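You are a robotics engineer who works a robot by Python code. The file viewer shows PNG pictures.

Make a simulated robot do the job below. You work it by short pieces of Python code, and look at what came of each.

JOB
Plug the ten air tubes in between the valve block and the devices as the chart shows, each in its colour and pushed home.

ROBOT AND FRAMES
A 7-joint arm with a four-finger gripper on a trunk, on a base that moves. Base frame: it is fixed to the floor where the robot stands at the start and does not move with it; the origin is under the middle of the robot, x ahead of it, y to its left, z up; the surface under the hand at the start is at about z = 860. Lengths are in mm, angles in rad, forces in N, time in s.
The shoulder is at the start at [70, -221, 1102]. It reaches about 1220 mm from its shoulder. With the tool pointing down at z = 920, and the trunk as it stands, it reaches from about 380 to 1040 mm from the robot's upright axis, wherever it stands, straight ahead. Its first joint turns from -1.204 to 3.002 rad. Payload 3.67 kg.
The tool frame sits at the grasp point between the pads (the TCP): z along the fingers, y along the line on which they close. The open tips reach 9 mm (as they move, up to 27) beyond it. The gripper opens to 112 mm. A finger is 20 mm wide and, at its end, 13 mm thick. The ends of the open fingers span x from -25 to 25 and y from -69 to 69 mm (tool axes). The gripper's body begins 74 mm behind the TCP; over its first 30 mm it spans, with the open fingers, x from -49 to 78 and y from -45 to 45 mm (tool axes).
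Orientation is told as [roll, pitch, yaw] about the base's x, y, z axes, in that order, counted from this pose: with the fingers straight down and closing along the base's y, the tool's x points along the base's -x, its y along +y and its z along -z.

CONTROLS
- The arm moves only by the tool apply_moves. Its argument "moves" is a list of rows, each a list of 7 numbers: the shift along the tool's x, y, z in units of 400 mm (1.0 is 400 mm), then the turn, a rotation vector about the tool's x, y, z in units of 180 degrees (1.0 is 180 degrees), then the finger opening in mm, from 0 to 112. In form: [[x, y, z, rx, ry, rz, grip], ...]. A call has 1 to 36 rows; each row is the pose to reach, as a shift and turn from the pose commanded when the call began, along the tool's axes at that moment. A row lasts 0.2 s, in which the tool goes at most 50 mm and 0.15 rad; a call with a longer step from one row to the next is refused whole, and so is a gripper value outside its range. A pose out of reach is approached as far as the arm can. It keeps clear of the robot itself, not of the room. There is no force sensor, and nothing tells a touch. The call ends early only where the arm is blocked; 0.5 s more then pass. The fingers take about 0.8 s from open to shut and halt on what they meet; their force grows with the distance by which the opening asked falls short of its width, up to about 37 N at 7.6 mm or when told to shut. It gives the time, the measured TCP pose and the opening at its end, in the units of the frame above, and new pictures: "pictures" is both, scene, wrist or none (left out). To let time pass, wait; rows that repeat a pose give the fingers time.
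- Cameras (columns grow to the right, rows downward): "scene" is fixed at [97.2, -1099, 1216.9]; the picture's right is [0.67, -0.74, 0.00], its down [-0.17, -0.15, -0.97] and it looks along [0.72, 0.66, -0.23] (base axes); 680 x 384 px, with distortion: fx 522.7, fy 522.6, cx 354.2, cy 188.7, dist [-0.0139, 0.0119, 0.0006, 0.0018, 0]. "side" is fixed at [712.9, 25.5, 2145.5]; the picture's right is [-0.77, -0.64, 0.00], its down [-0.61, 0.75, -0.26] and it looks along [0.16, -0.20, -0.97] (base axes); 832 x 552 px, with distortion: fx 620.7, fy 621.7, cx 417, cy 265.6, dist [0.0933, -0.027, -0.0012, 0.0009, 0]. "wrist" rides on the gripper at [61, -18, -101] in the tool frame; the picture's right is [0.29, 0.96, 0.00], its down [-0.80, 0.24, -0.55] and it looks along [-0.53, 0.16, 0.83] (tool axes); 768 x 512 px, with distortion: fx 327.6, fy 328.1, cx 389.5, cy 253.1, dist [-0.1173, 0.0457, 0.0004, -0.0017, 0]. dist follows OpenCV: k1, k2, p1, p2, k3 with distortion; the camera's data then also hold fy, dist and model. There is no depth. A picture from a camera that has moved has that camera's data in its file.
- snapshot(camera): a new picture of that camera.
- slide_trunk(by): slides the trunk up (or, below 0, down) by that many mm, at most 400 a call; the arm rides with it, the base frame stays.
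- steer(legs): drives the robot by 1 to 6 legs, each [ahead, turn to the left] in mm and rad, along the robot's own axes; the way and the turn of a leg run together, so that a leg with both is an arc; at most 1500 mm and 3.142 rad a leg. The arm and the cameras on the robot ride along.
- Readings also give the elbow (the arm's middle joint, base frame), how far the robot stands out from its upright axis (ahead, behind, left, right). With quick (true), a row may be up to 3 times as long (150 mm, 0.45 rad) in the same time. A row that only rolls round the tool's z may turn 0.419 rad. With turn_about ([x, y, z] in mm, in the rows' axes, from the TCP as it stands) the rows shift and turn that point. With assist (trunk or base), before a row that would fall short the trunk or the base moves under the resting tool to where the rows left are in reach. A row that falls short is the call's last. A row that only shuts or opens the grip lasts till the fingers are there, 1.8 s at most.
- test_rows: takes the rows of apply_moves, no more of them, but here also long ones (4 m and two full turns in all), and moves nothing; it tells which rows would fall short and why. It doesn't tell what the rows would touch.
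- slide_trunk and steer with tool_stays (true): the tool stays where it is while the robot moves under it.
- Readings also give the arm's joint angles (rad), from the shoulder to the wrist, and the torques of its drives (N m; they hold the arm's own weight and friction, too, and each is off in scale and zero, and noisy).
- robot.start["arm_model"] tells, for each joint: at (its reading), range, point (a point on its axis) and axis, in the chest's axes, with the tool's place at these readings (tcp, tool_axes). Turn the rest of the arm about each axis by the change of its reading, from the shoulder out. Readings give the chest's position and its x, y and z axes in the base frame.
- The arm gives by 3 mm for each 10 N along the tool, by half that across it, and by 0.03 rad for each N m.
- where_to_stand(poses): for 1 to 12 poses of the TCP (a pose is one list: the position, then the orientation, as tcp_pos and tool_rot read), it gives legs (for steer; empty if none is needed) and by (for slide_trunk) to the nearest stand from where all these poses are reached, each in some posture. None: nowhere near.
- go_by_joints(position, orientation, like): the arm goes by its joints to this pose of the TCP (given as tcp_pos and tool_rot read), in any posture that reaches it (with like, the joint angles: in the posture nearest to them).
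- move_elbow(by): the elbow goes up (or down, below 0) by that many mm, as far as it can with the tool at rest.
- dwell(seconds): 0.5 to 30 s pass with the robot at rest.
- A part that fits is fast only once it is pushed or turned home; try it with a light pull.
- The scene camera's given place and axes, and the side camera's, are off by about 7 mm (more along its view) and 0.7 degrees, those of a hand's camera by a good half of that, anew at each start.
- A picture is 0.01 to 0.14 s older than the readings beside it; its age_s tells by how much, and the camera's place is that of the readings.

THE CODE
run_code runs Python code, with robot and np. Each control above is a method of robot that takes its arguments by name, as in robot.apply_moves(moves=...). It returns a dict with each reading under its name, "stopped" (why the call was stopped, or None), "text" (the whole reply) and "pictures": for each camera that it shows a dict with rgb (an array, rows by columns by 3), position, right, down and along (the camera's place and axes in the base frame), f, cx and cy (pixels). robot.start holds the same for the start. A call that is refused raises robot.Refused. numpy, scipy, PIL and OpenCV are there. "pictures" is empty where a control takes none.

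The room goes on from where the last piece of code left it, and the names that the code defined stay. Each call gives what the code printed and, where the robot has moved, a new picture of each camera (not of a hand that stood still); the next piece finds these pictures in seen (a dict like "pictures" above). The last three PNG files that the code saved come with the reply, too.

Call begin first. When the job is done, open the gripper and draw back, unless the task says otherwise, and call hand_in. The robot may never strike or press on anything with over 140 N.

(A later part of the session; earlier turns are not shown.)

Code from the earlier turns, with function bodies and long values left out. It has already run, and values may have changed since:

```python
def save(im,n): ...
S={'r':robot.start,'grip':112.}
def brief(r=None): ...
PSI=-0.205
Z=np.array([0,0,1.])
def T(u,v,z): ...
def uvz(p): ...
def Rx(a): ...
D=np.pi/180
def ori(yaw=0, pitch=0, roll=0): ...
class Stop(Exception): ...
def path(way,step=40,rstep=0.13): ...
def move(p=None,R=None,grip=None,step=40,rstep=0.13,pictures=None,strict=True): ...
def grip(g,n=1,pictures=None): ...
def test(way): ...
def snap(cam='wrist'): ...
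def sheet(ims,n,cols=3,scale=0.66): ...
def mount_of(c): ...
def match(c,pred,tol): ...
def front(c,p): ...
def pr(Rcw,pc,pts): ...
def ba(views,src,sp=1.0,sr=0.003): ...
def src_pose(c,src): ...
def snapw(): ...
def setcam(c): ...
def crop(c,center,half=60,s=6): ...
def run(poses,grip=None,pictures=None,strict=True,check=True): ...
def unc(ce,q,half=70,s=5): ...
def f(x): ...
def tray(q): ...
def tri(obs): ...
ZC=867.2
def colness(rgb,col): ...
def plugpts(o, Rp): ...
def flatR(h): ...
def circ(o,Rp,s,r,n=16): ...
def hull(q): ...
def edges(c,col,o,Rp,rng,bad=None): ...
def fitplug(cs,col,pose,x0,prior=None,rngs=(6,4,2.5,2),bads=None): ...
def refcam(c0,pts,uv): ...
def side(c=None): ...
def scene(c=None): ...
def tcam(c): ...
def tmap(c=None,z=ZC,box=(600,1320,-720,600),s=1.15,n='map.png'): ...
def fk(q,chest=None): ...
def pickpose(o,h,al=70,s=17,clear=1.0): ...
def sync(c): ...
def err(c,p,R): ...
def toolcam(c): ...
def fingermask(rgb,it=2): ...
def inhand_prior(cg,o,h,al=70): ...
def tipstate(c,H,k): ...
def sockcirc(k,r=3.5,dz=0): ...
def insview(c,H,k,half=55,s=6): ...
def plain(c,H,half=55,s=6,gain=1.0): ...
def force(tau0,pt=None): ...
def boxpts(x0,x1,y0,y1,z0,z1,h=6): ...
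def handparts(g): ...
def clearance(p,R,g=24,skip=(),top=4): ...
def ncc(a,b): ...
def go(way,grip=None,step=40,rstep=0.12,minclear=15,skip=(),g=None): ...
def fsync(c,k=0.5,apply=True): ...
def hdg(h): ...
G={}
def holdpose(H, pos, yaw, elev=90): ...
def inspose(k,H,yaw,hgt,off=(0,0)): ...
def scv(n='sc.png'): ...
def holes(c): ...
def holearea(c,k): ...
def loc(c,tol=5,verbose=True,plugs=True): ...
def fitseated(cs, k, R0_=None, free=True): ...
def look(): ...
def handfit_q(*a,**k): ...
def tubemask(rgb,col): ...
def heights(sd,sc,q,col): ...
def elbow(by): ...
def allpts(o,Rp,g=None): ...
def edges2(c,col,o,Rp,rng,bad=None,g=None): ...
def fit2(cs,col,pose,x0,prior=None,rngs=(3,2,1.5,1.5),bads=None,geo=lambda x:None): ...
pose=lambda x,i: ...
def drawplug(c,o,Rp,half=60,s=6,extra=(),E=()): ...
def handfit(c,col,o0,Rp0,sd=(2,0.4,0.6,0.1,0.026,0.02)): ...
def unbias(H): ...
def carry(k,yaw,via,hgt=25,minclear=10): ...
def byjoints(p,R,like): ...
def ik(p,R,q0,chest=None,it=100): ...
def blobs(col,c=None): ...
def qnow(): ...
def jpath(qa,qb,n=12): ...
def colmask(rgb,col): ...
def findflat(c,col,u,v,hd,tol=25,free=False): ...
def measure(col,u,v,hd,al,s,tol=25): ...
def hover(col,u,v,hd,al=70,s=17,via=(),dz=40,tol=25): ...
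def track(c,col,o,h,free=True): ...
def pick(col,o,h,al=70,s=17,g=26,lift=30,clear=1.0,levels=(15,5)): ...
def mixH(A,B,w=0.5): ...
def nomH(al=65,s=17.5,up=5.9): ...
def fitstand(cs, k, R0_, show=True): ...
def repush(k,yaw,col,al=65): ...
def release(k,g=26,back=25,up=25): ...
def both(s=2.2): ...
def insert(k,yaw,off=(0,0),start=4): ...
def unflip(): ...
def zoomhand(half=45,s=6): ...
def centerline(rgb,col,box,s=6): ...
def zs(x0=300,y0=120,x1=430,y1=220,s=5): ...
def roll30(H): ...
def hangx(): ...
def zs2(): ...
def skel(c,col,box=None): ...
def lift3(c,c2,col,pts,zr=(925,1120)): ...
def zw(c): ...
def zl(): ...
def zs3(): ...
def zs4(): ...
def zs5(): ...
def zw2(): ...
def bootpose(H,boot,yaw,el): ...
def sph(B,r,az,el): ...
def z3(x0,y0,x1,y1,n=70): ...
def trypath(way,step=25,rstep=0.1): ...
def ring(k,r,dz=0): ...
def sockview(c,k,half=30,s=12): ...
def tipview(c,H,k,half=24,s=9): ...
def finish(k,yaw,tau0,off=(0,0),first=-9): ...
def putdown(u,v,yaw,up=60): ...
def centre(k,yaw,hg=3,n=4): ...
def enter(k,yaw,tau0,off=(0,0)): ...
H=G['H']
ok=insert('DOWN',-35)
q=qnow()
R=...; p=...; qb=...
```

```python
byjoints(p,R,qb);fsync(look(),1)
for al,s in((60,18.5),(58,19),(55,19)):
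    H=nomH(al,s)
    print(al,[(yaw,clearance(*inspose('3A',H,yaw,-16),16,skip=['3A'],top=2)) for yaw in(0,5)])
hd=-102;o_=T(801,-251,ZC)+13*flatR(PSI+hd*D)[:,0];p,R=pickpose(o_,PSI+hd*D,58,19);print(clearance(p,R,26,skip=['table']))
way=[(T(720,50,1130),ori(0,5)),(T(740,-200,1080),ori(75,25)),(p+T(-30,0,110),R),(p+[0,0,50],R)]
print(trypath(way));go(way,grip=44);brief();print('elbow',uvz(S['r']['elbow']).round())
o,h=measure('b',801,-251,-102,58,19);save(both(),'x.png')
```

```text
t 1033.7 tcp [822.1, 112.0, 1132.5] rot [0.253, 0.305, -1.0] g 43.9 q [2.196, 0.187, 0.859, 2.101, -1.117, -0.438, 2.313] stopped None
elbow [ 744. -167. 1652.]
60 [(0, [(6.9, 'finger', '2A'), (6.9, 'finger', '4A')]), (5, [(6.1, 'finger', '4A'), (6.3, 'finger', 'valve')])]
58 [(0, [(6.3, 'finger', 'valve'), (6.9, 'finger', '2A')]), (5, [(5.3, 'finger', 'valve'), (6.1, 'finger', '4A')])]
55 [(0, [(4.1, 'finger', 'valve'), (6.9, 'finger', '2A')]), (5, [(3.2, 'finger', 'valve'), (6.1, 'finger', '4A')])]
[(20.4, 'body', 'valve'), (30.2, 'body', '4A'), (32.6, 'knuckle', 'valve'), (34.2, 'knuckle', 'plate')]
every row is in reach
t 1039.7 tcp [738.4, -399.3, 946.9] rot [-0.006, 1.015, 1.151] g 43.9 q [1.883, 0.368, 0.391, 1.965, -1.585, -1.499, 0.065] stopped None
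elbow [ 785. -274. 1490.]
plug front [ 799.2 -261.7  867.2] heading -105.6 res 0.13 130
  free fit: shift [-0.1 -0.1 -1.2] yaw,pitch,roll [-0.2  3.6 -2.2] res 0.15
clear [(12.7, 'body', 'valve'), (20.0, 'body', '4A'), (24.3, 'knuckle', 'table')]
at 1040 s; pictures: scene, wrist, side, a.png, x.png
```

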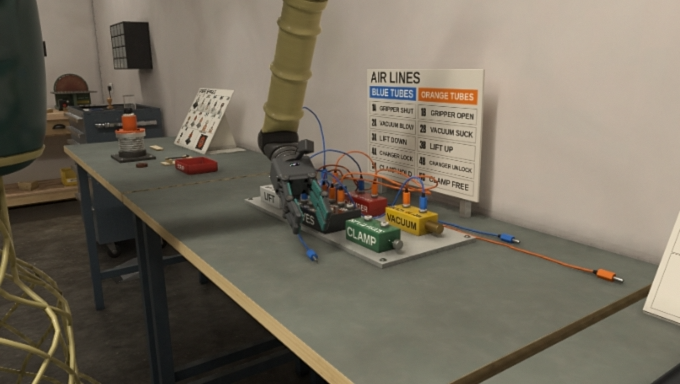

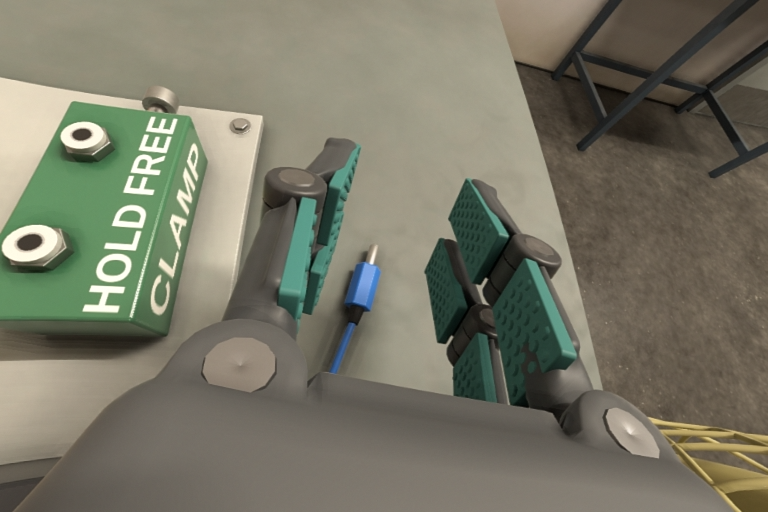

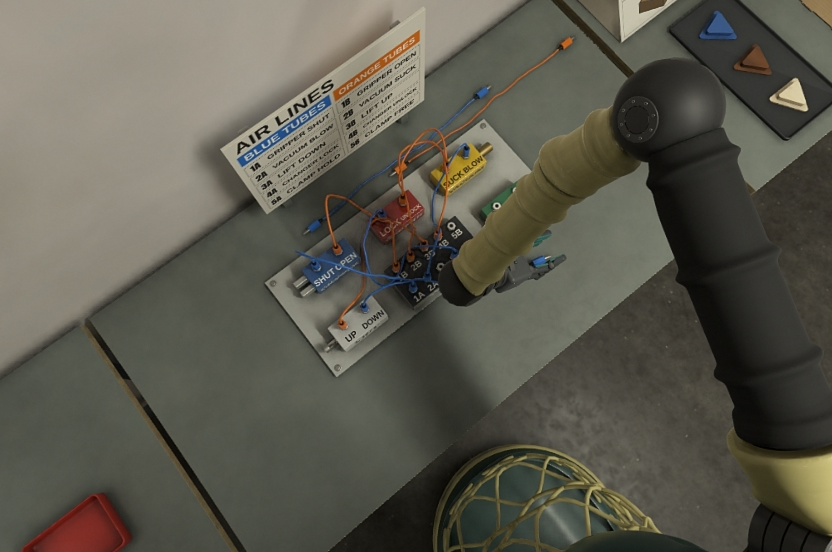

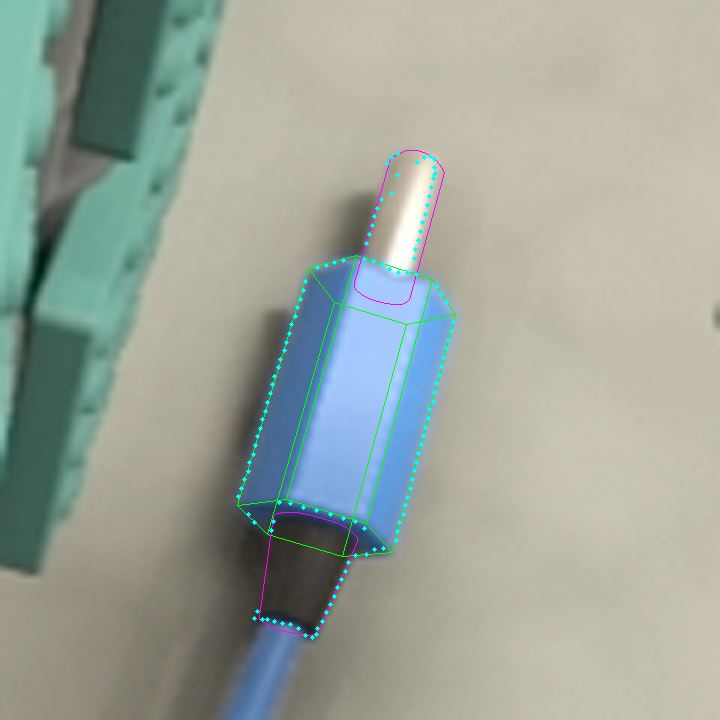

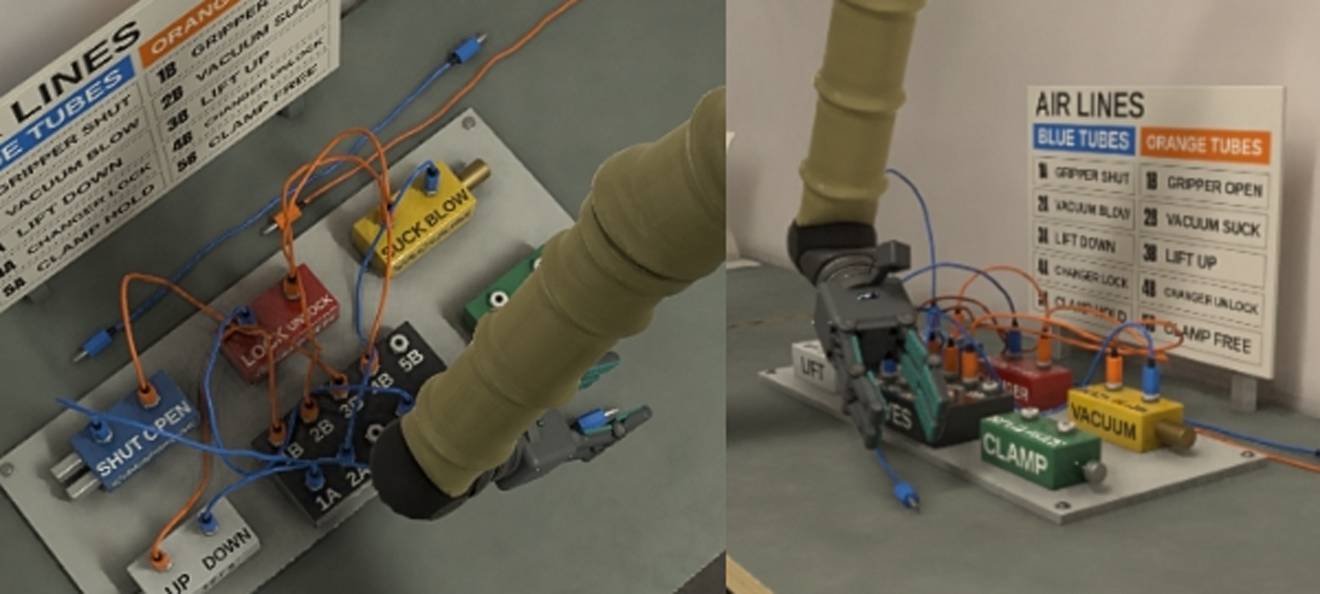

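```python
pick('b',o,h,57,19,g=26,lift=20,levels=(30,15,5));brief();save(both(),'x.png')
```

```text
plug front [ 799.7 -262.1  867.2] heading -105.6 res 0.15 n 137 | free dz -0.5 ypr [-0.1  0.5 -2.9] res 0.14
 err (array([ 0.92, -1.89, -0.07]), array([-0.0016,  0.0003, -0.0008]))
plug front [ 798.7 -261.8  867.2] heading -105.6 res 0.16 n 147 | free dz 0.2 ypr [-0.1  0.2 -0.5] res 0.13
 err (array([-0.72,  0.69,  0.89]), array([-0.0027, -0.0004, -0.0011]))
plug front [ 798.1 -261.6  867.2] heading -105.6 res 0.16 n 133 | free dz -0.0 ypr [-0.   0.4 -0.4] res 0.16
 err (array([-1.27,  0.17,  0.09]), array([-0.0018,  0.0004, -0.0021]))
 err (array([-0.28,  0.82,  0.37]), array([-0.0023,  0.0008, -0.001 ])) F [0.6 1.2 0.3]
plug front [ 799.2 -262.   867.2] heading -105.4 res 0.19 n 128 | free dz 0.4 ypr [-0.2  0.8 -0.6] res 0.19
width 16.1
width 16.1
hand: shift [-0.15 -0.16  0.02] turn deg [-0.1 -0.7 -1.1] res 0.13 90 tip [-0.71  0.83 51.75]
t 1045.0 tcp [740.8, -393.3, 915.5] rot [0.0, 0.997, 1.093] g 16.1 q [1.831, 0.37, 0.41, 1.908, -1.55, -1.485, 0.077] stopped None
at 1045 s; pictures: scene, wrist, side, a.png, x.png
```

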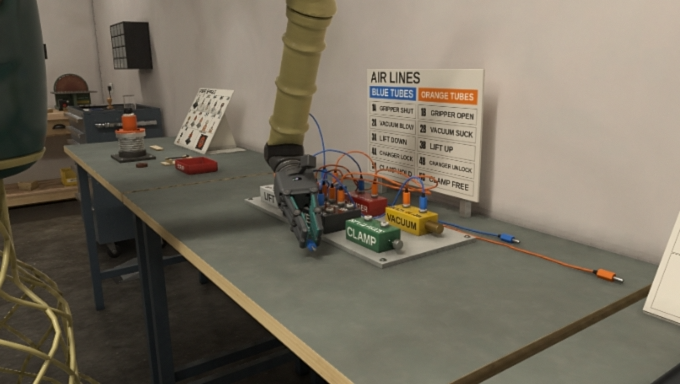

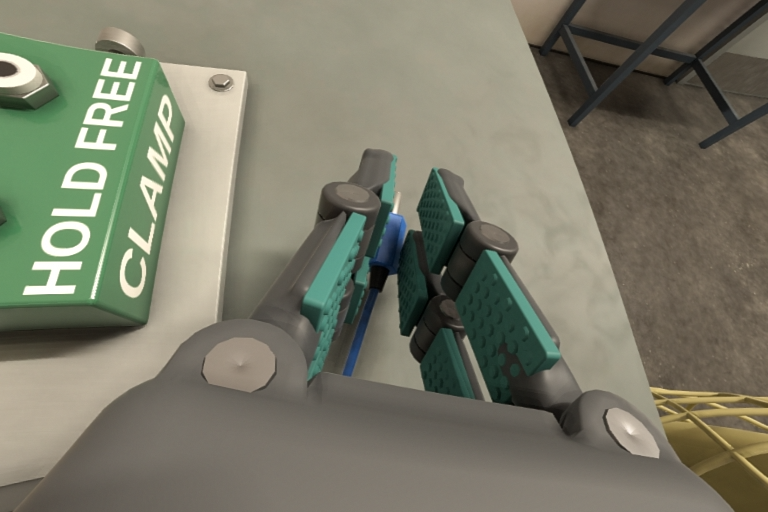

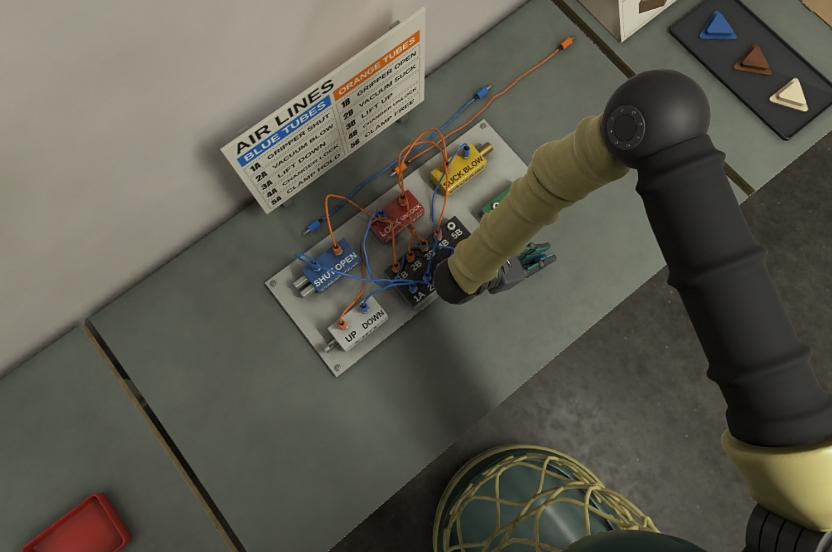

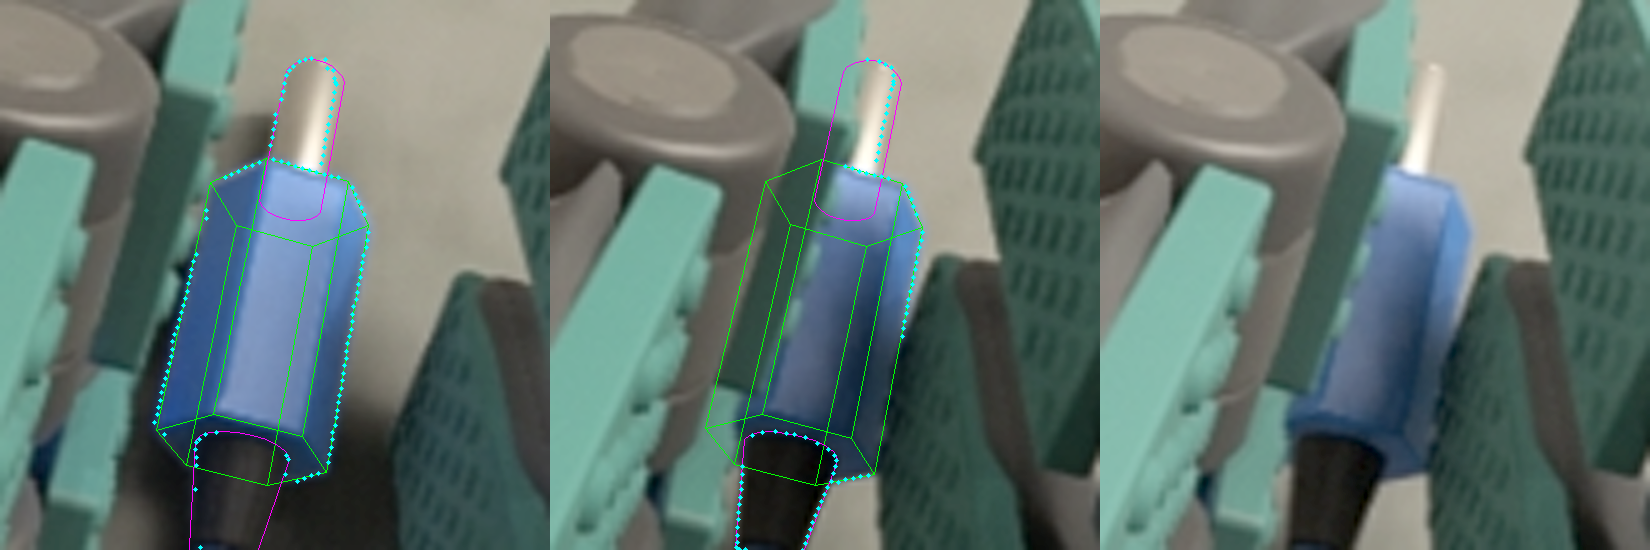

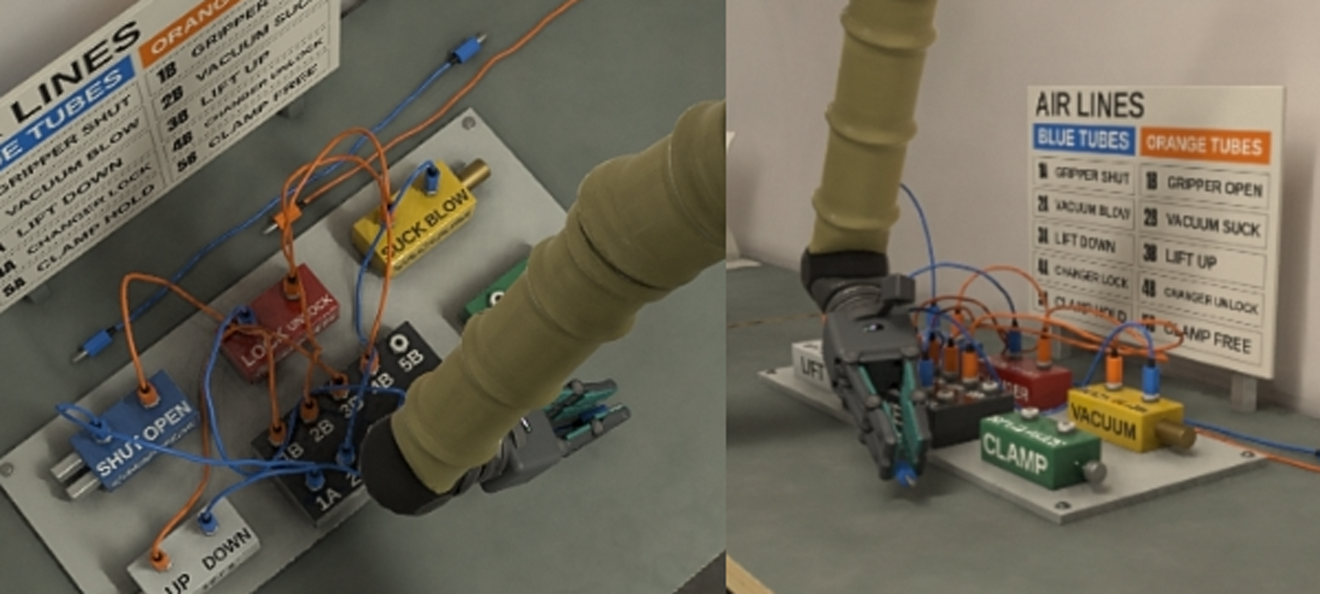

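```python
G['H']=mixH(G['H'],G['H0'],0.5);H=G['H']
B=np.array([944,100,957.])
way=[bootpose(H,sph(B,r,az,el),yaw,e) for r,az,el,yaw,e in[(366,-116,2,68,12),(370,-117,18,62,25),(365,-115,30,58,38),(320,-111,30,48,60)]]
print(trypath(way));go(way,step=20,rstep=0.08,minclear=10);brief();print('elbow',uvz(S['r']['elbow']).round())
save(both(),'x.png')
```

```text
every row is in reach
t 1049.8 tcp [771.1, -345.7, 1121.5] rot [0.006, -0.054, 0.637] g 16.1 q [2.342, 1.002, 0.578, 2.211, -1.421, -1.051, 0.141] stopped None
elbow [ 548. -528. 1557.]
at 1050 s; pictures: scene, wrist, side, x.png
```

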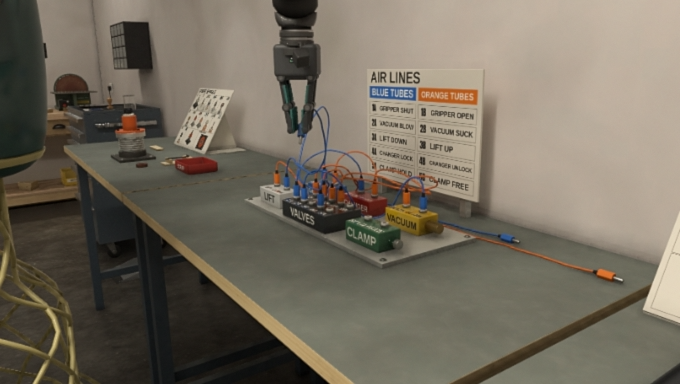

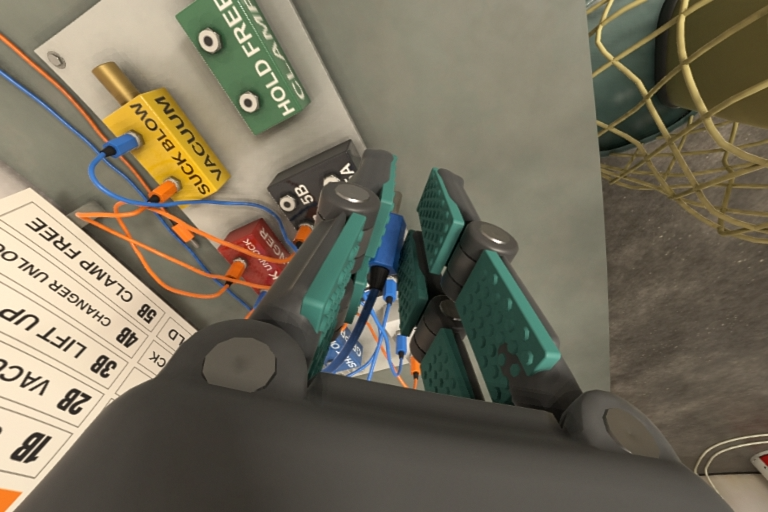

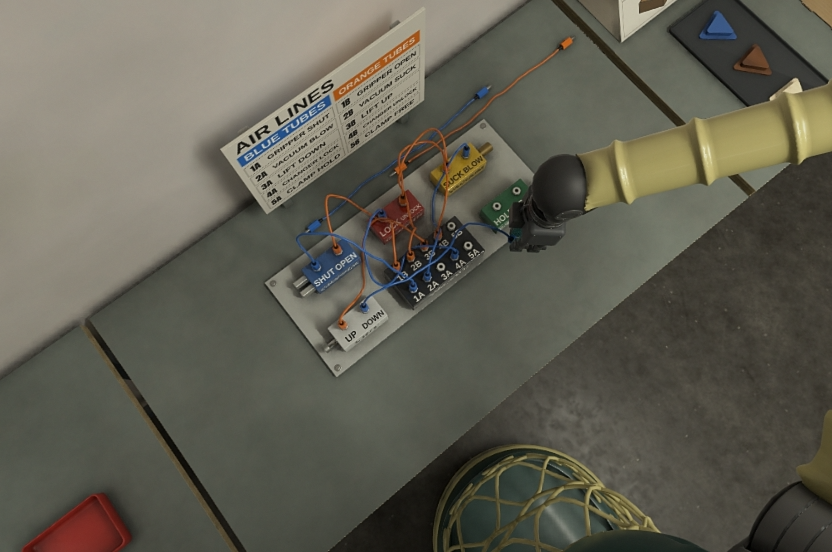

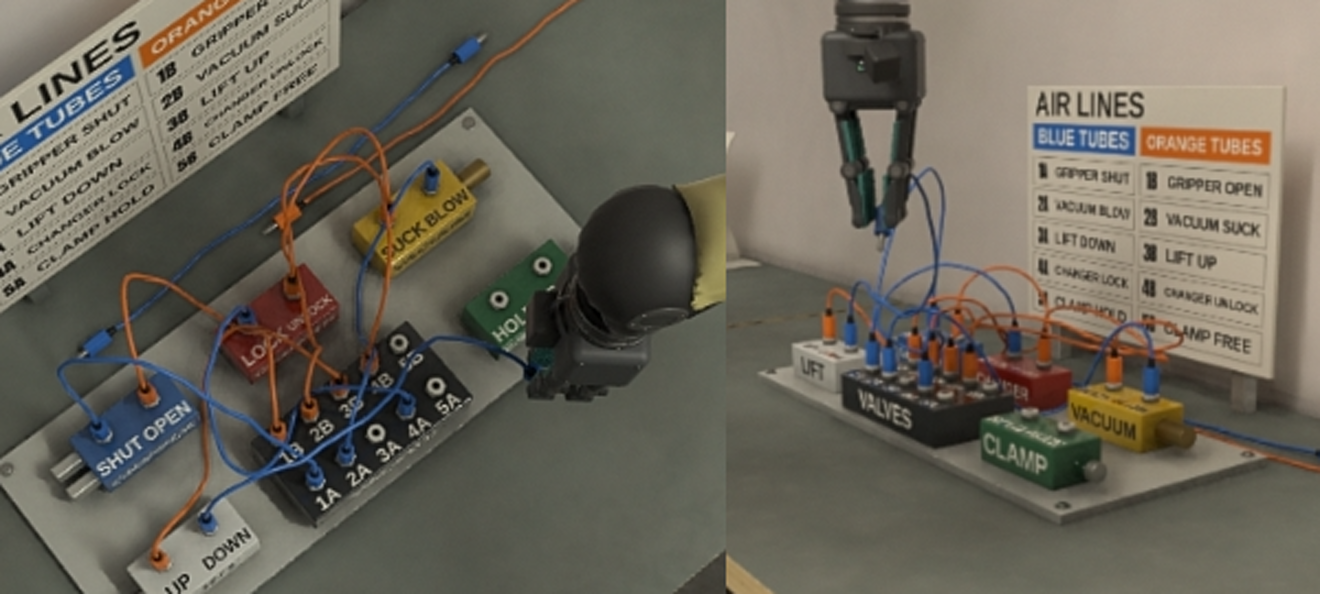

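```python
way=[bootpose(H,sph(B,r,az,el),yaw,e) for r,az,el,yaw,e in[(360,-114,38,56,35),(388,-116,52,60,12)]]
print(trypath(way));go(way,step=15,rstep=0.08,minclear=10);brief();print('elbow',uvz(S['r']['elbow']).round())
save(both(),'x.png')
```

```text
every row is in reach
t 1053.8 tcp [787.7, -293.4, 1291.1] rot [0.007, 0.783, 0.846] g 16.1 q [2.409, 0.452, 0.646, 1.97, -0.997, -1.742, -0.073] stopped None
elbow [ 656. -304. 1704.]
at 1054 s; pictures: scene, wrist, side, x.png
```

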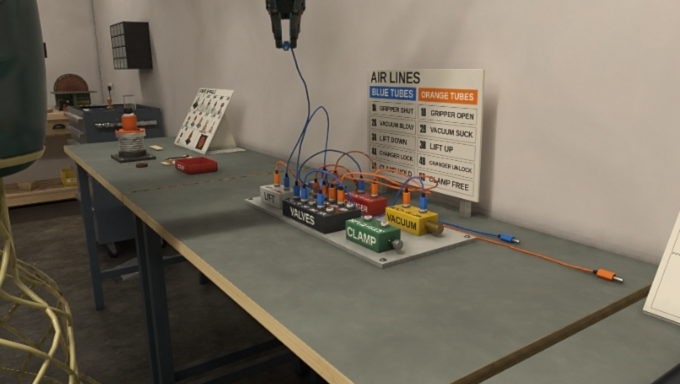

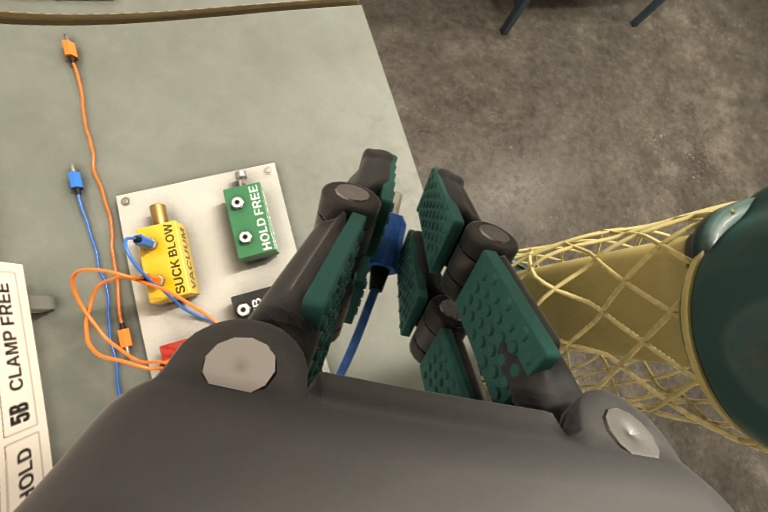

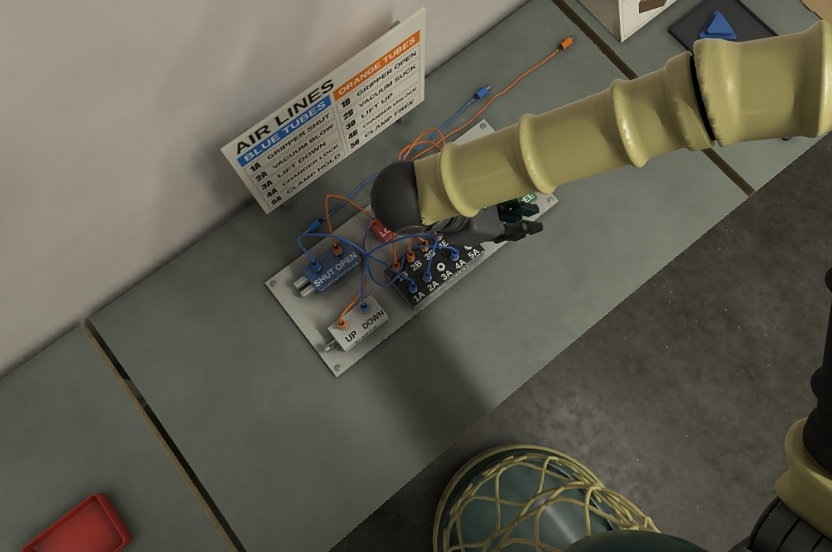

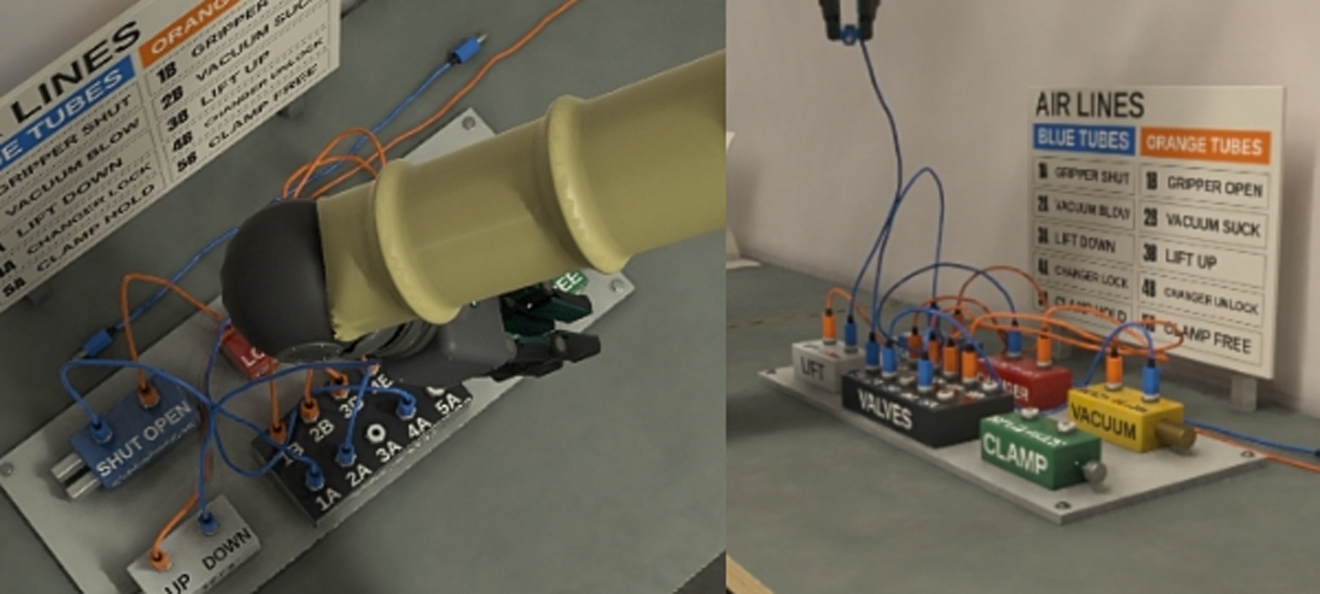

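```python
way=[bootpose(H,sph(B,r,az,el),yaw,e) for r,az,el,yaw,e in[(335,-114,52,52,45),(270,-114,44,38,72),(225,-114,30,18,88)]]
print(trypath(way));go(way,step=15,rstep=0.08,minclear=10);brief();print('elbow',uvz(S['r']['elbow']).round())
save(both(),'x.png')
```

```text
every row is in reach
t 1059.0 tcp [802.9, -255.4, 1059.4] rot [0.0, -0.545, 0.112] g 16.1 q [2.089, 0.955, 0.646, 2.393, -2.37, -0.84, 1.424] stopped None
elbow [ 606. -512. 1502.]
at 1059 s; pictures: scene, wrist, side, x.png
```

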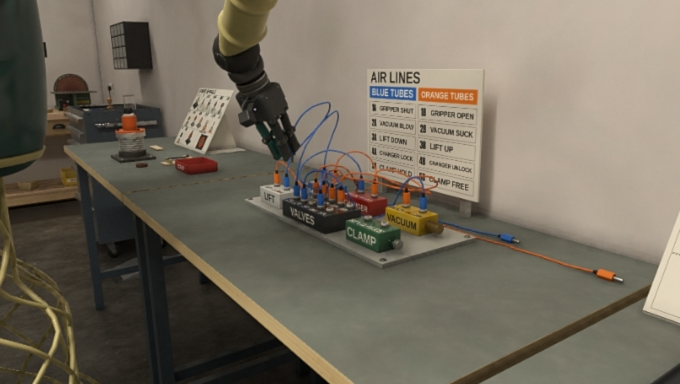

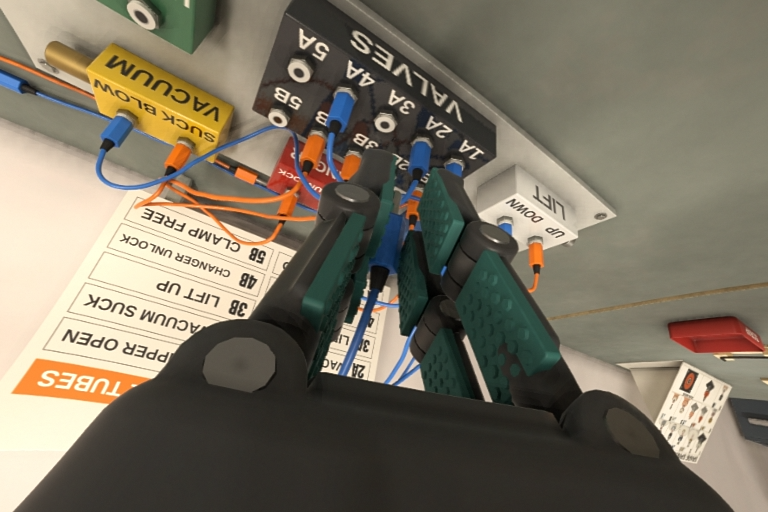

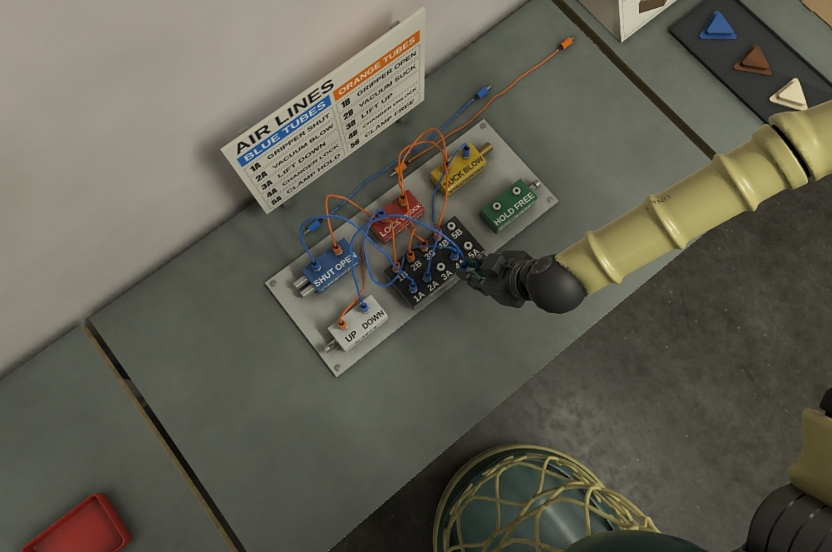

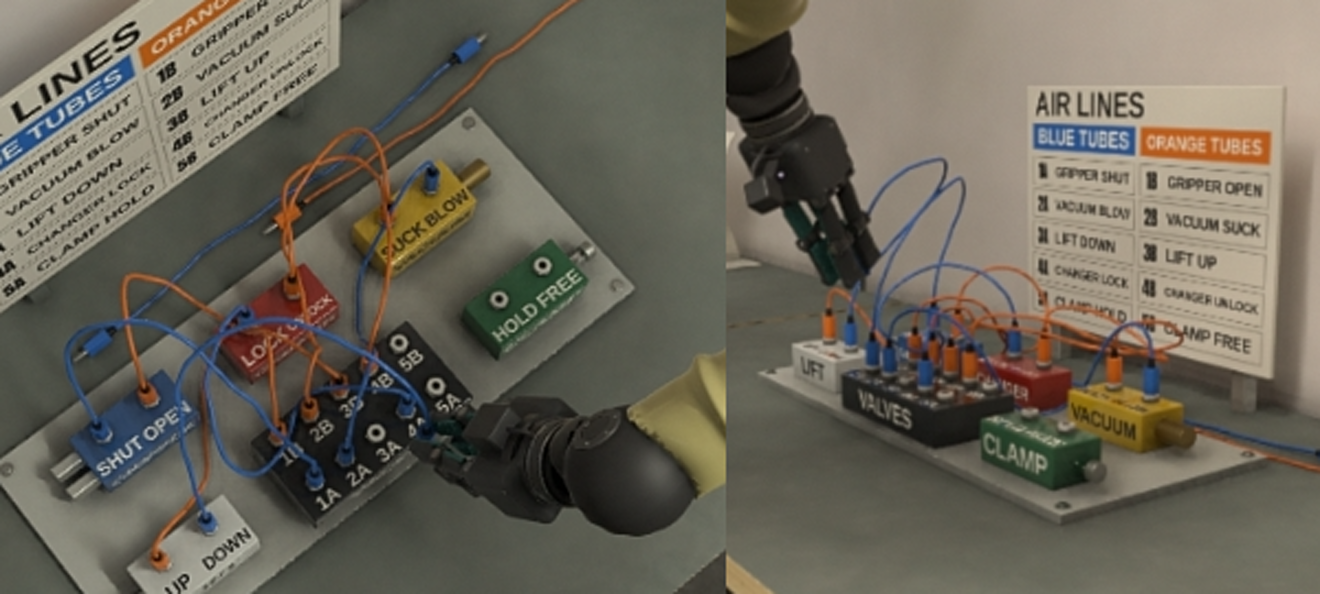

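```python
c=carry('3A',0,[(875,-73,975,2,90),(900,-72,953,0,90)],hgt=14,minclear=3)
save(both(),'x.png')
```

```text
final clear [(5.5, 'finger', 'valve'), (6.8, 'finger', '2A'), (6.8, 'finger', '4A')]
t 1060.7 tcp [852.6, -251.0, 975.0] rot [-0.012, -0.575, -0.202] g 16.1 q [1.817, 0.803, 0.766, 2.244, -2.529, -1.04, 1.836] stopped None
elbow [ 688. -458. 1435.]
(array([ 0.54274405,  0.47686494, 13.7955087 ]), array([-0.18, -0.  ])) 7
hand: shift [-0.06 -0.26 -0.24] turn deg [ 1.7 -0.4 -0.8] res 0.15 82 tip [-1.07  0.75 52.09]
was [-0.78  0.39 51.76]
at 1061 s; pictures: scene, wrist, side, sc.png, b.png, x.png
```

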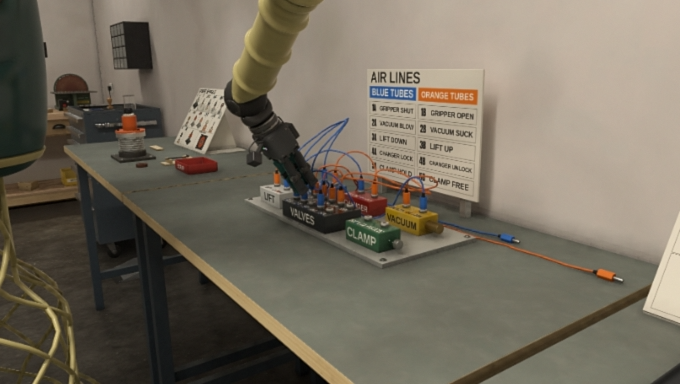

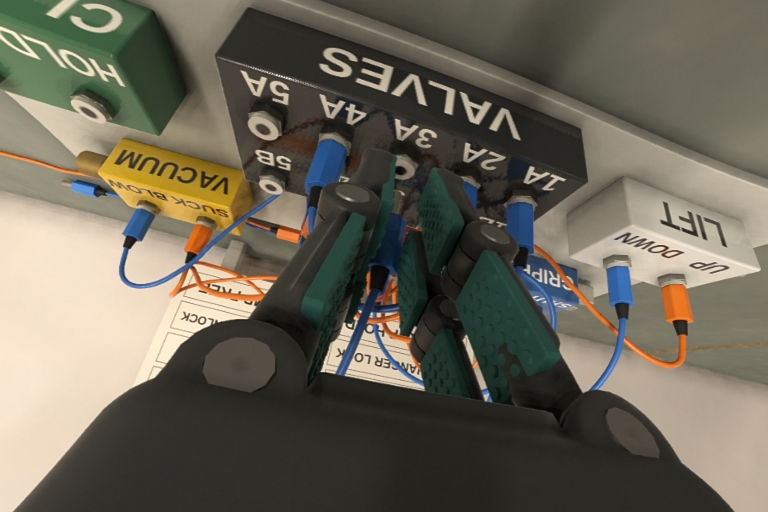

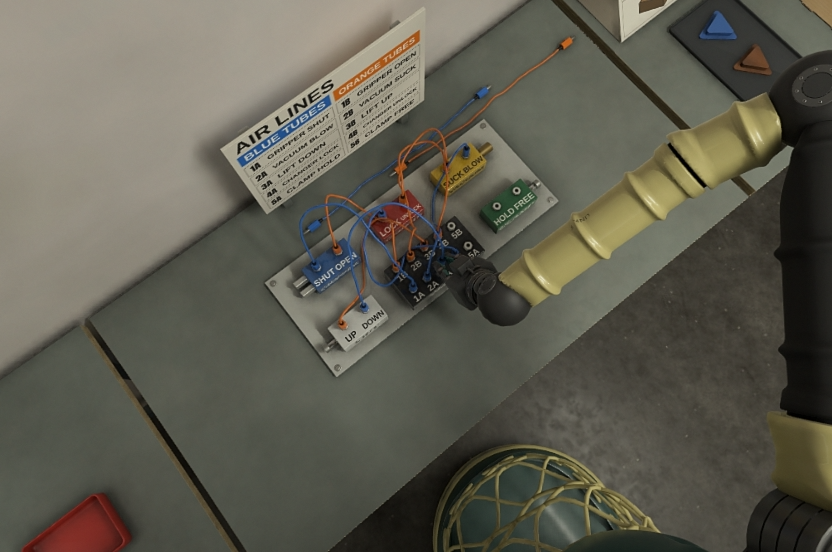

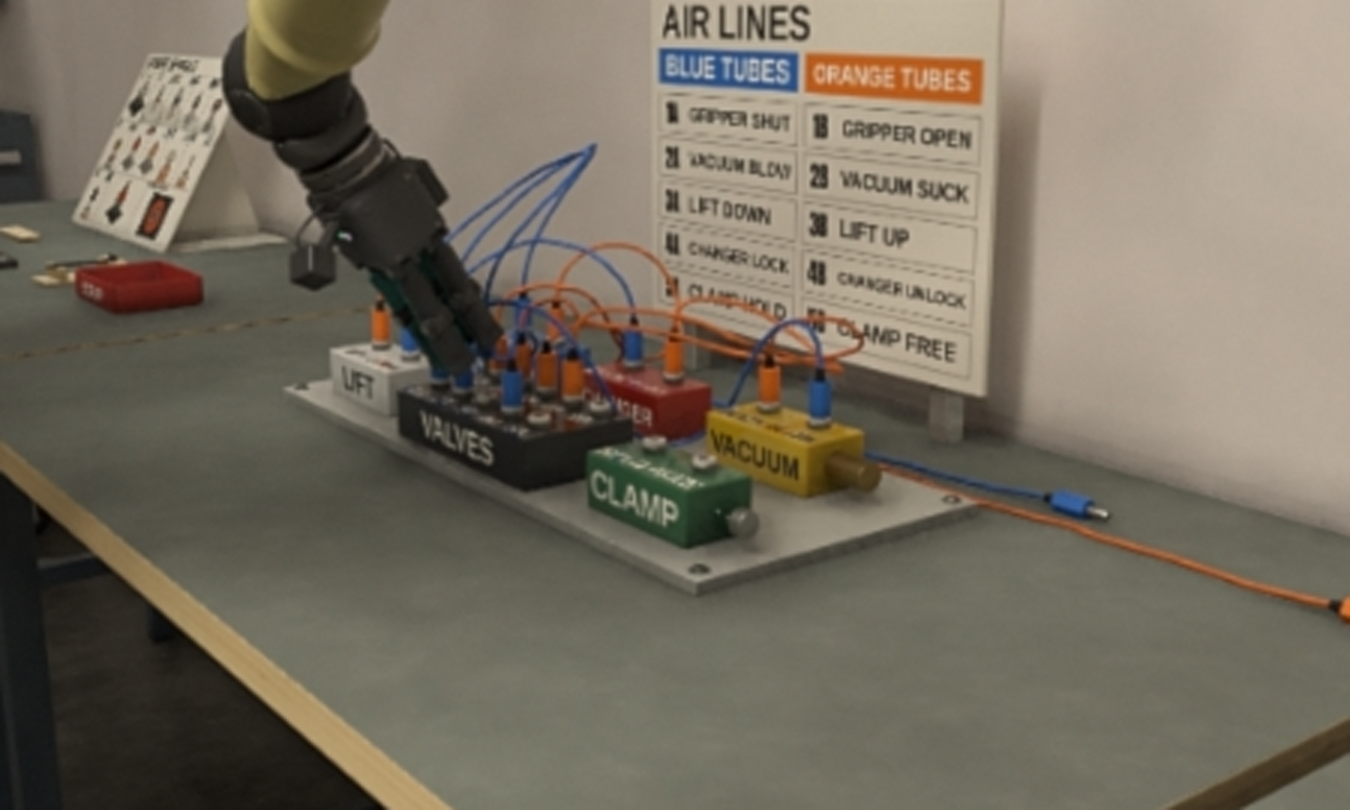

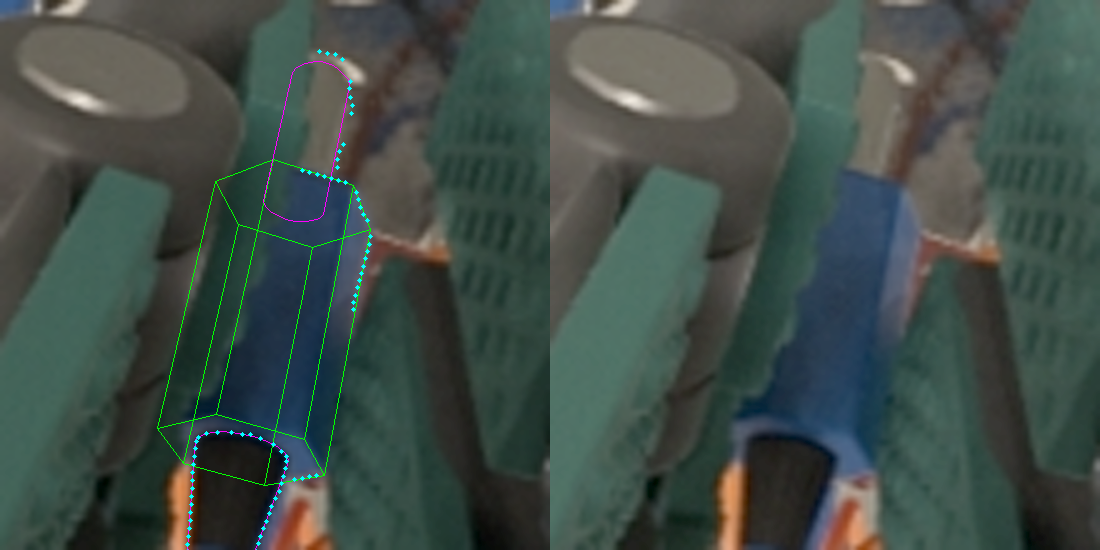

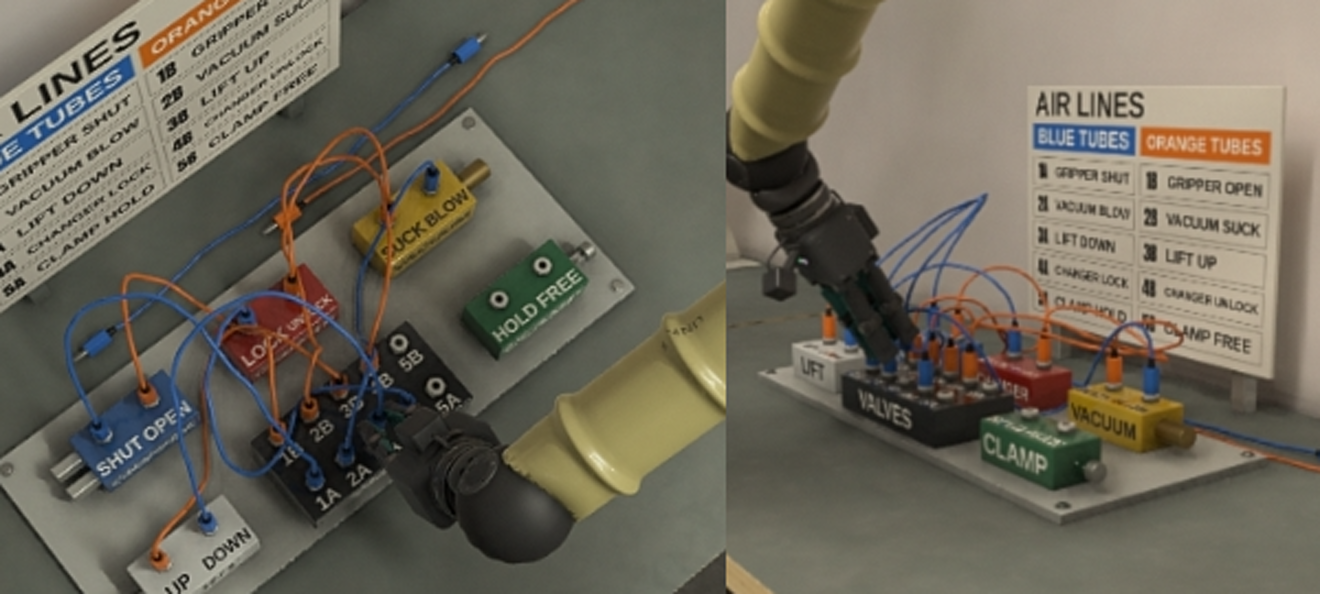

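```python
G['H']=mixH(G['H'],G['H3'],0.25)
ok=insert('3A',0)
if ok:
    c=release('3A',21,25,20);sheet([G['seat']],'b.png',1,1)
```

```text
above [ 0.73 -0.27  4.07] [-0.09  0.12] 6
above [-0.26  0.03  4.23] [-0.18  0.1 ] 6
-4 tip [ 0.69  0.01 -3.91] refit [ 1.23  0.07 -3.99] F [-0.6 -3.3  3.1] w 16.1 n 6
-9 tip [ 0.59 -0.06 -7.77] refit [ 0.82  0.1  -7.84] F [ 2.6 -0.5  3.3] w 16.1 n 5
-24 tip [  0.87   0.14 -16.73] refit [  1.26   0.17 -16.71] F [ 4.1 -2.2 14.8] w 16.1 n 5
-13.5 tip [  0.69   0.15 -16.72] refit [  0.85  -0.04 -16.68] F [-0.8 -2.3 -5. ] w 16.1 n 5
-23 tip [  0.87   0.21 -16.7 ] refit [  1.19   0.12 -16.65] F [ 1.2 -0.7 12.8] w 16.1 n 6
3A HOME
3A offset [ 0.09 -0.01 -0.48] roll 17.2 tilt [-0.5  0.3] res 0.14 87
at 1072 s; pictures: scene, wrist, side, a.png, b.png
```

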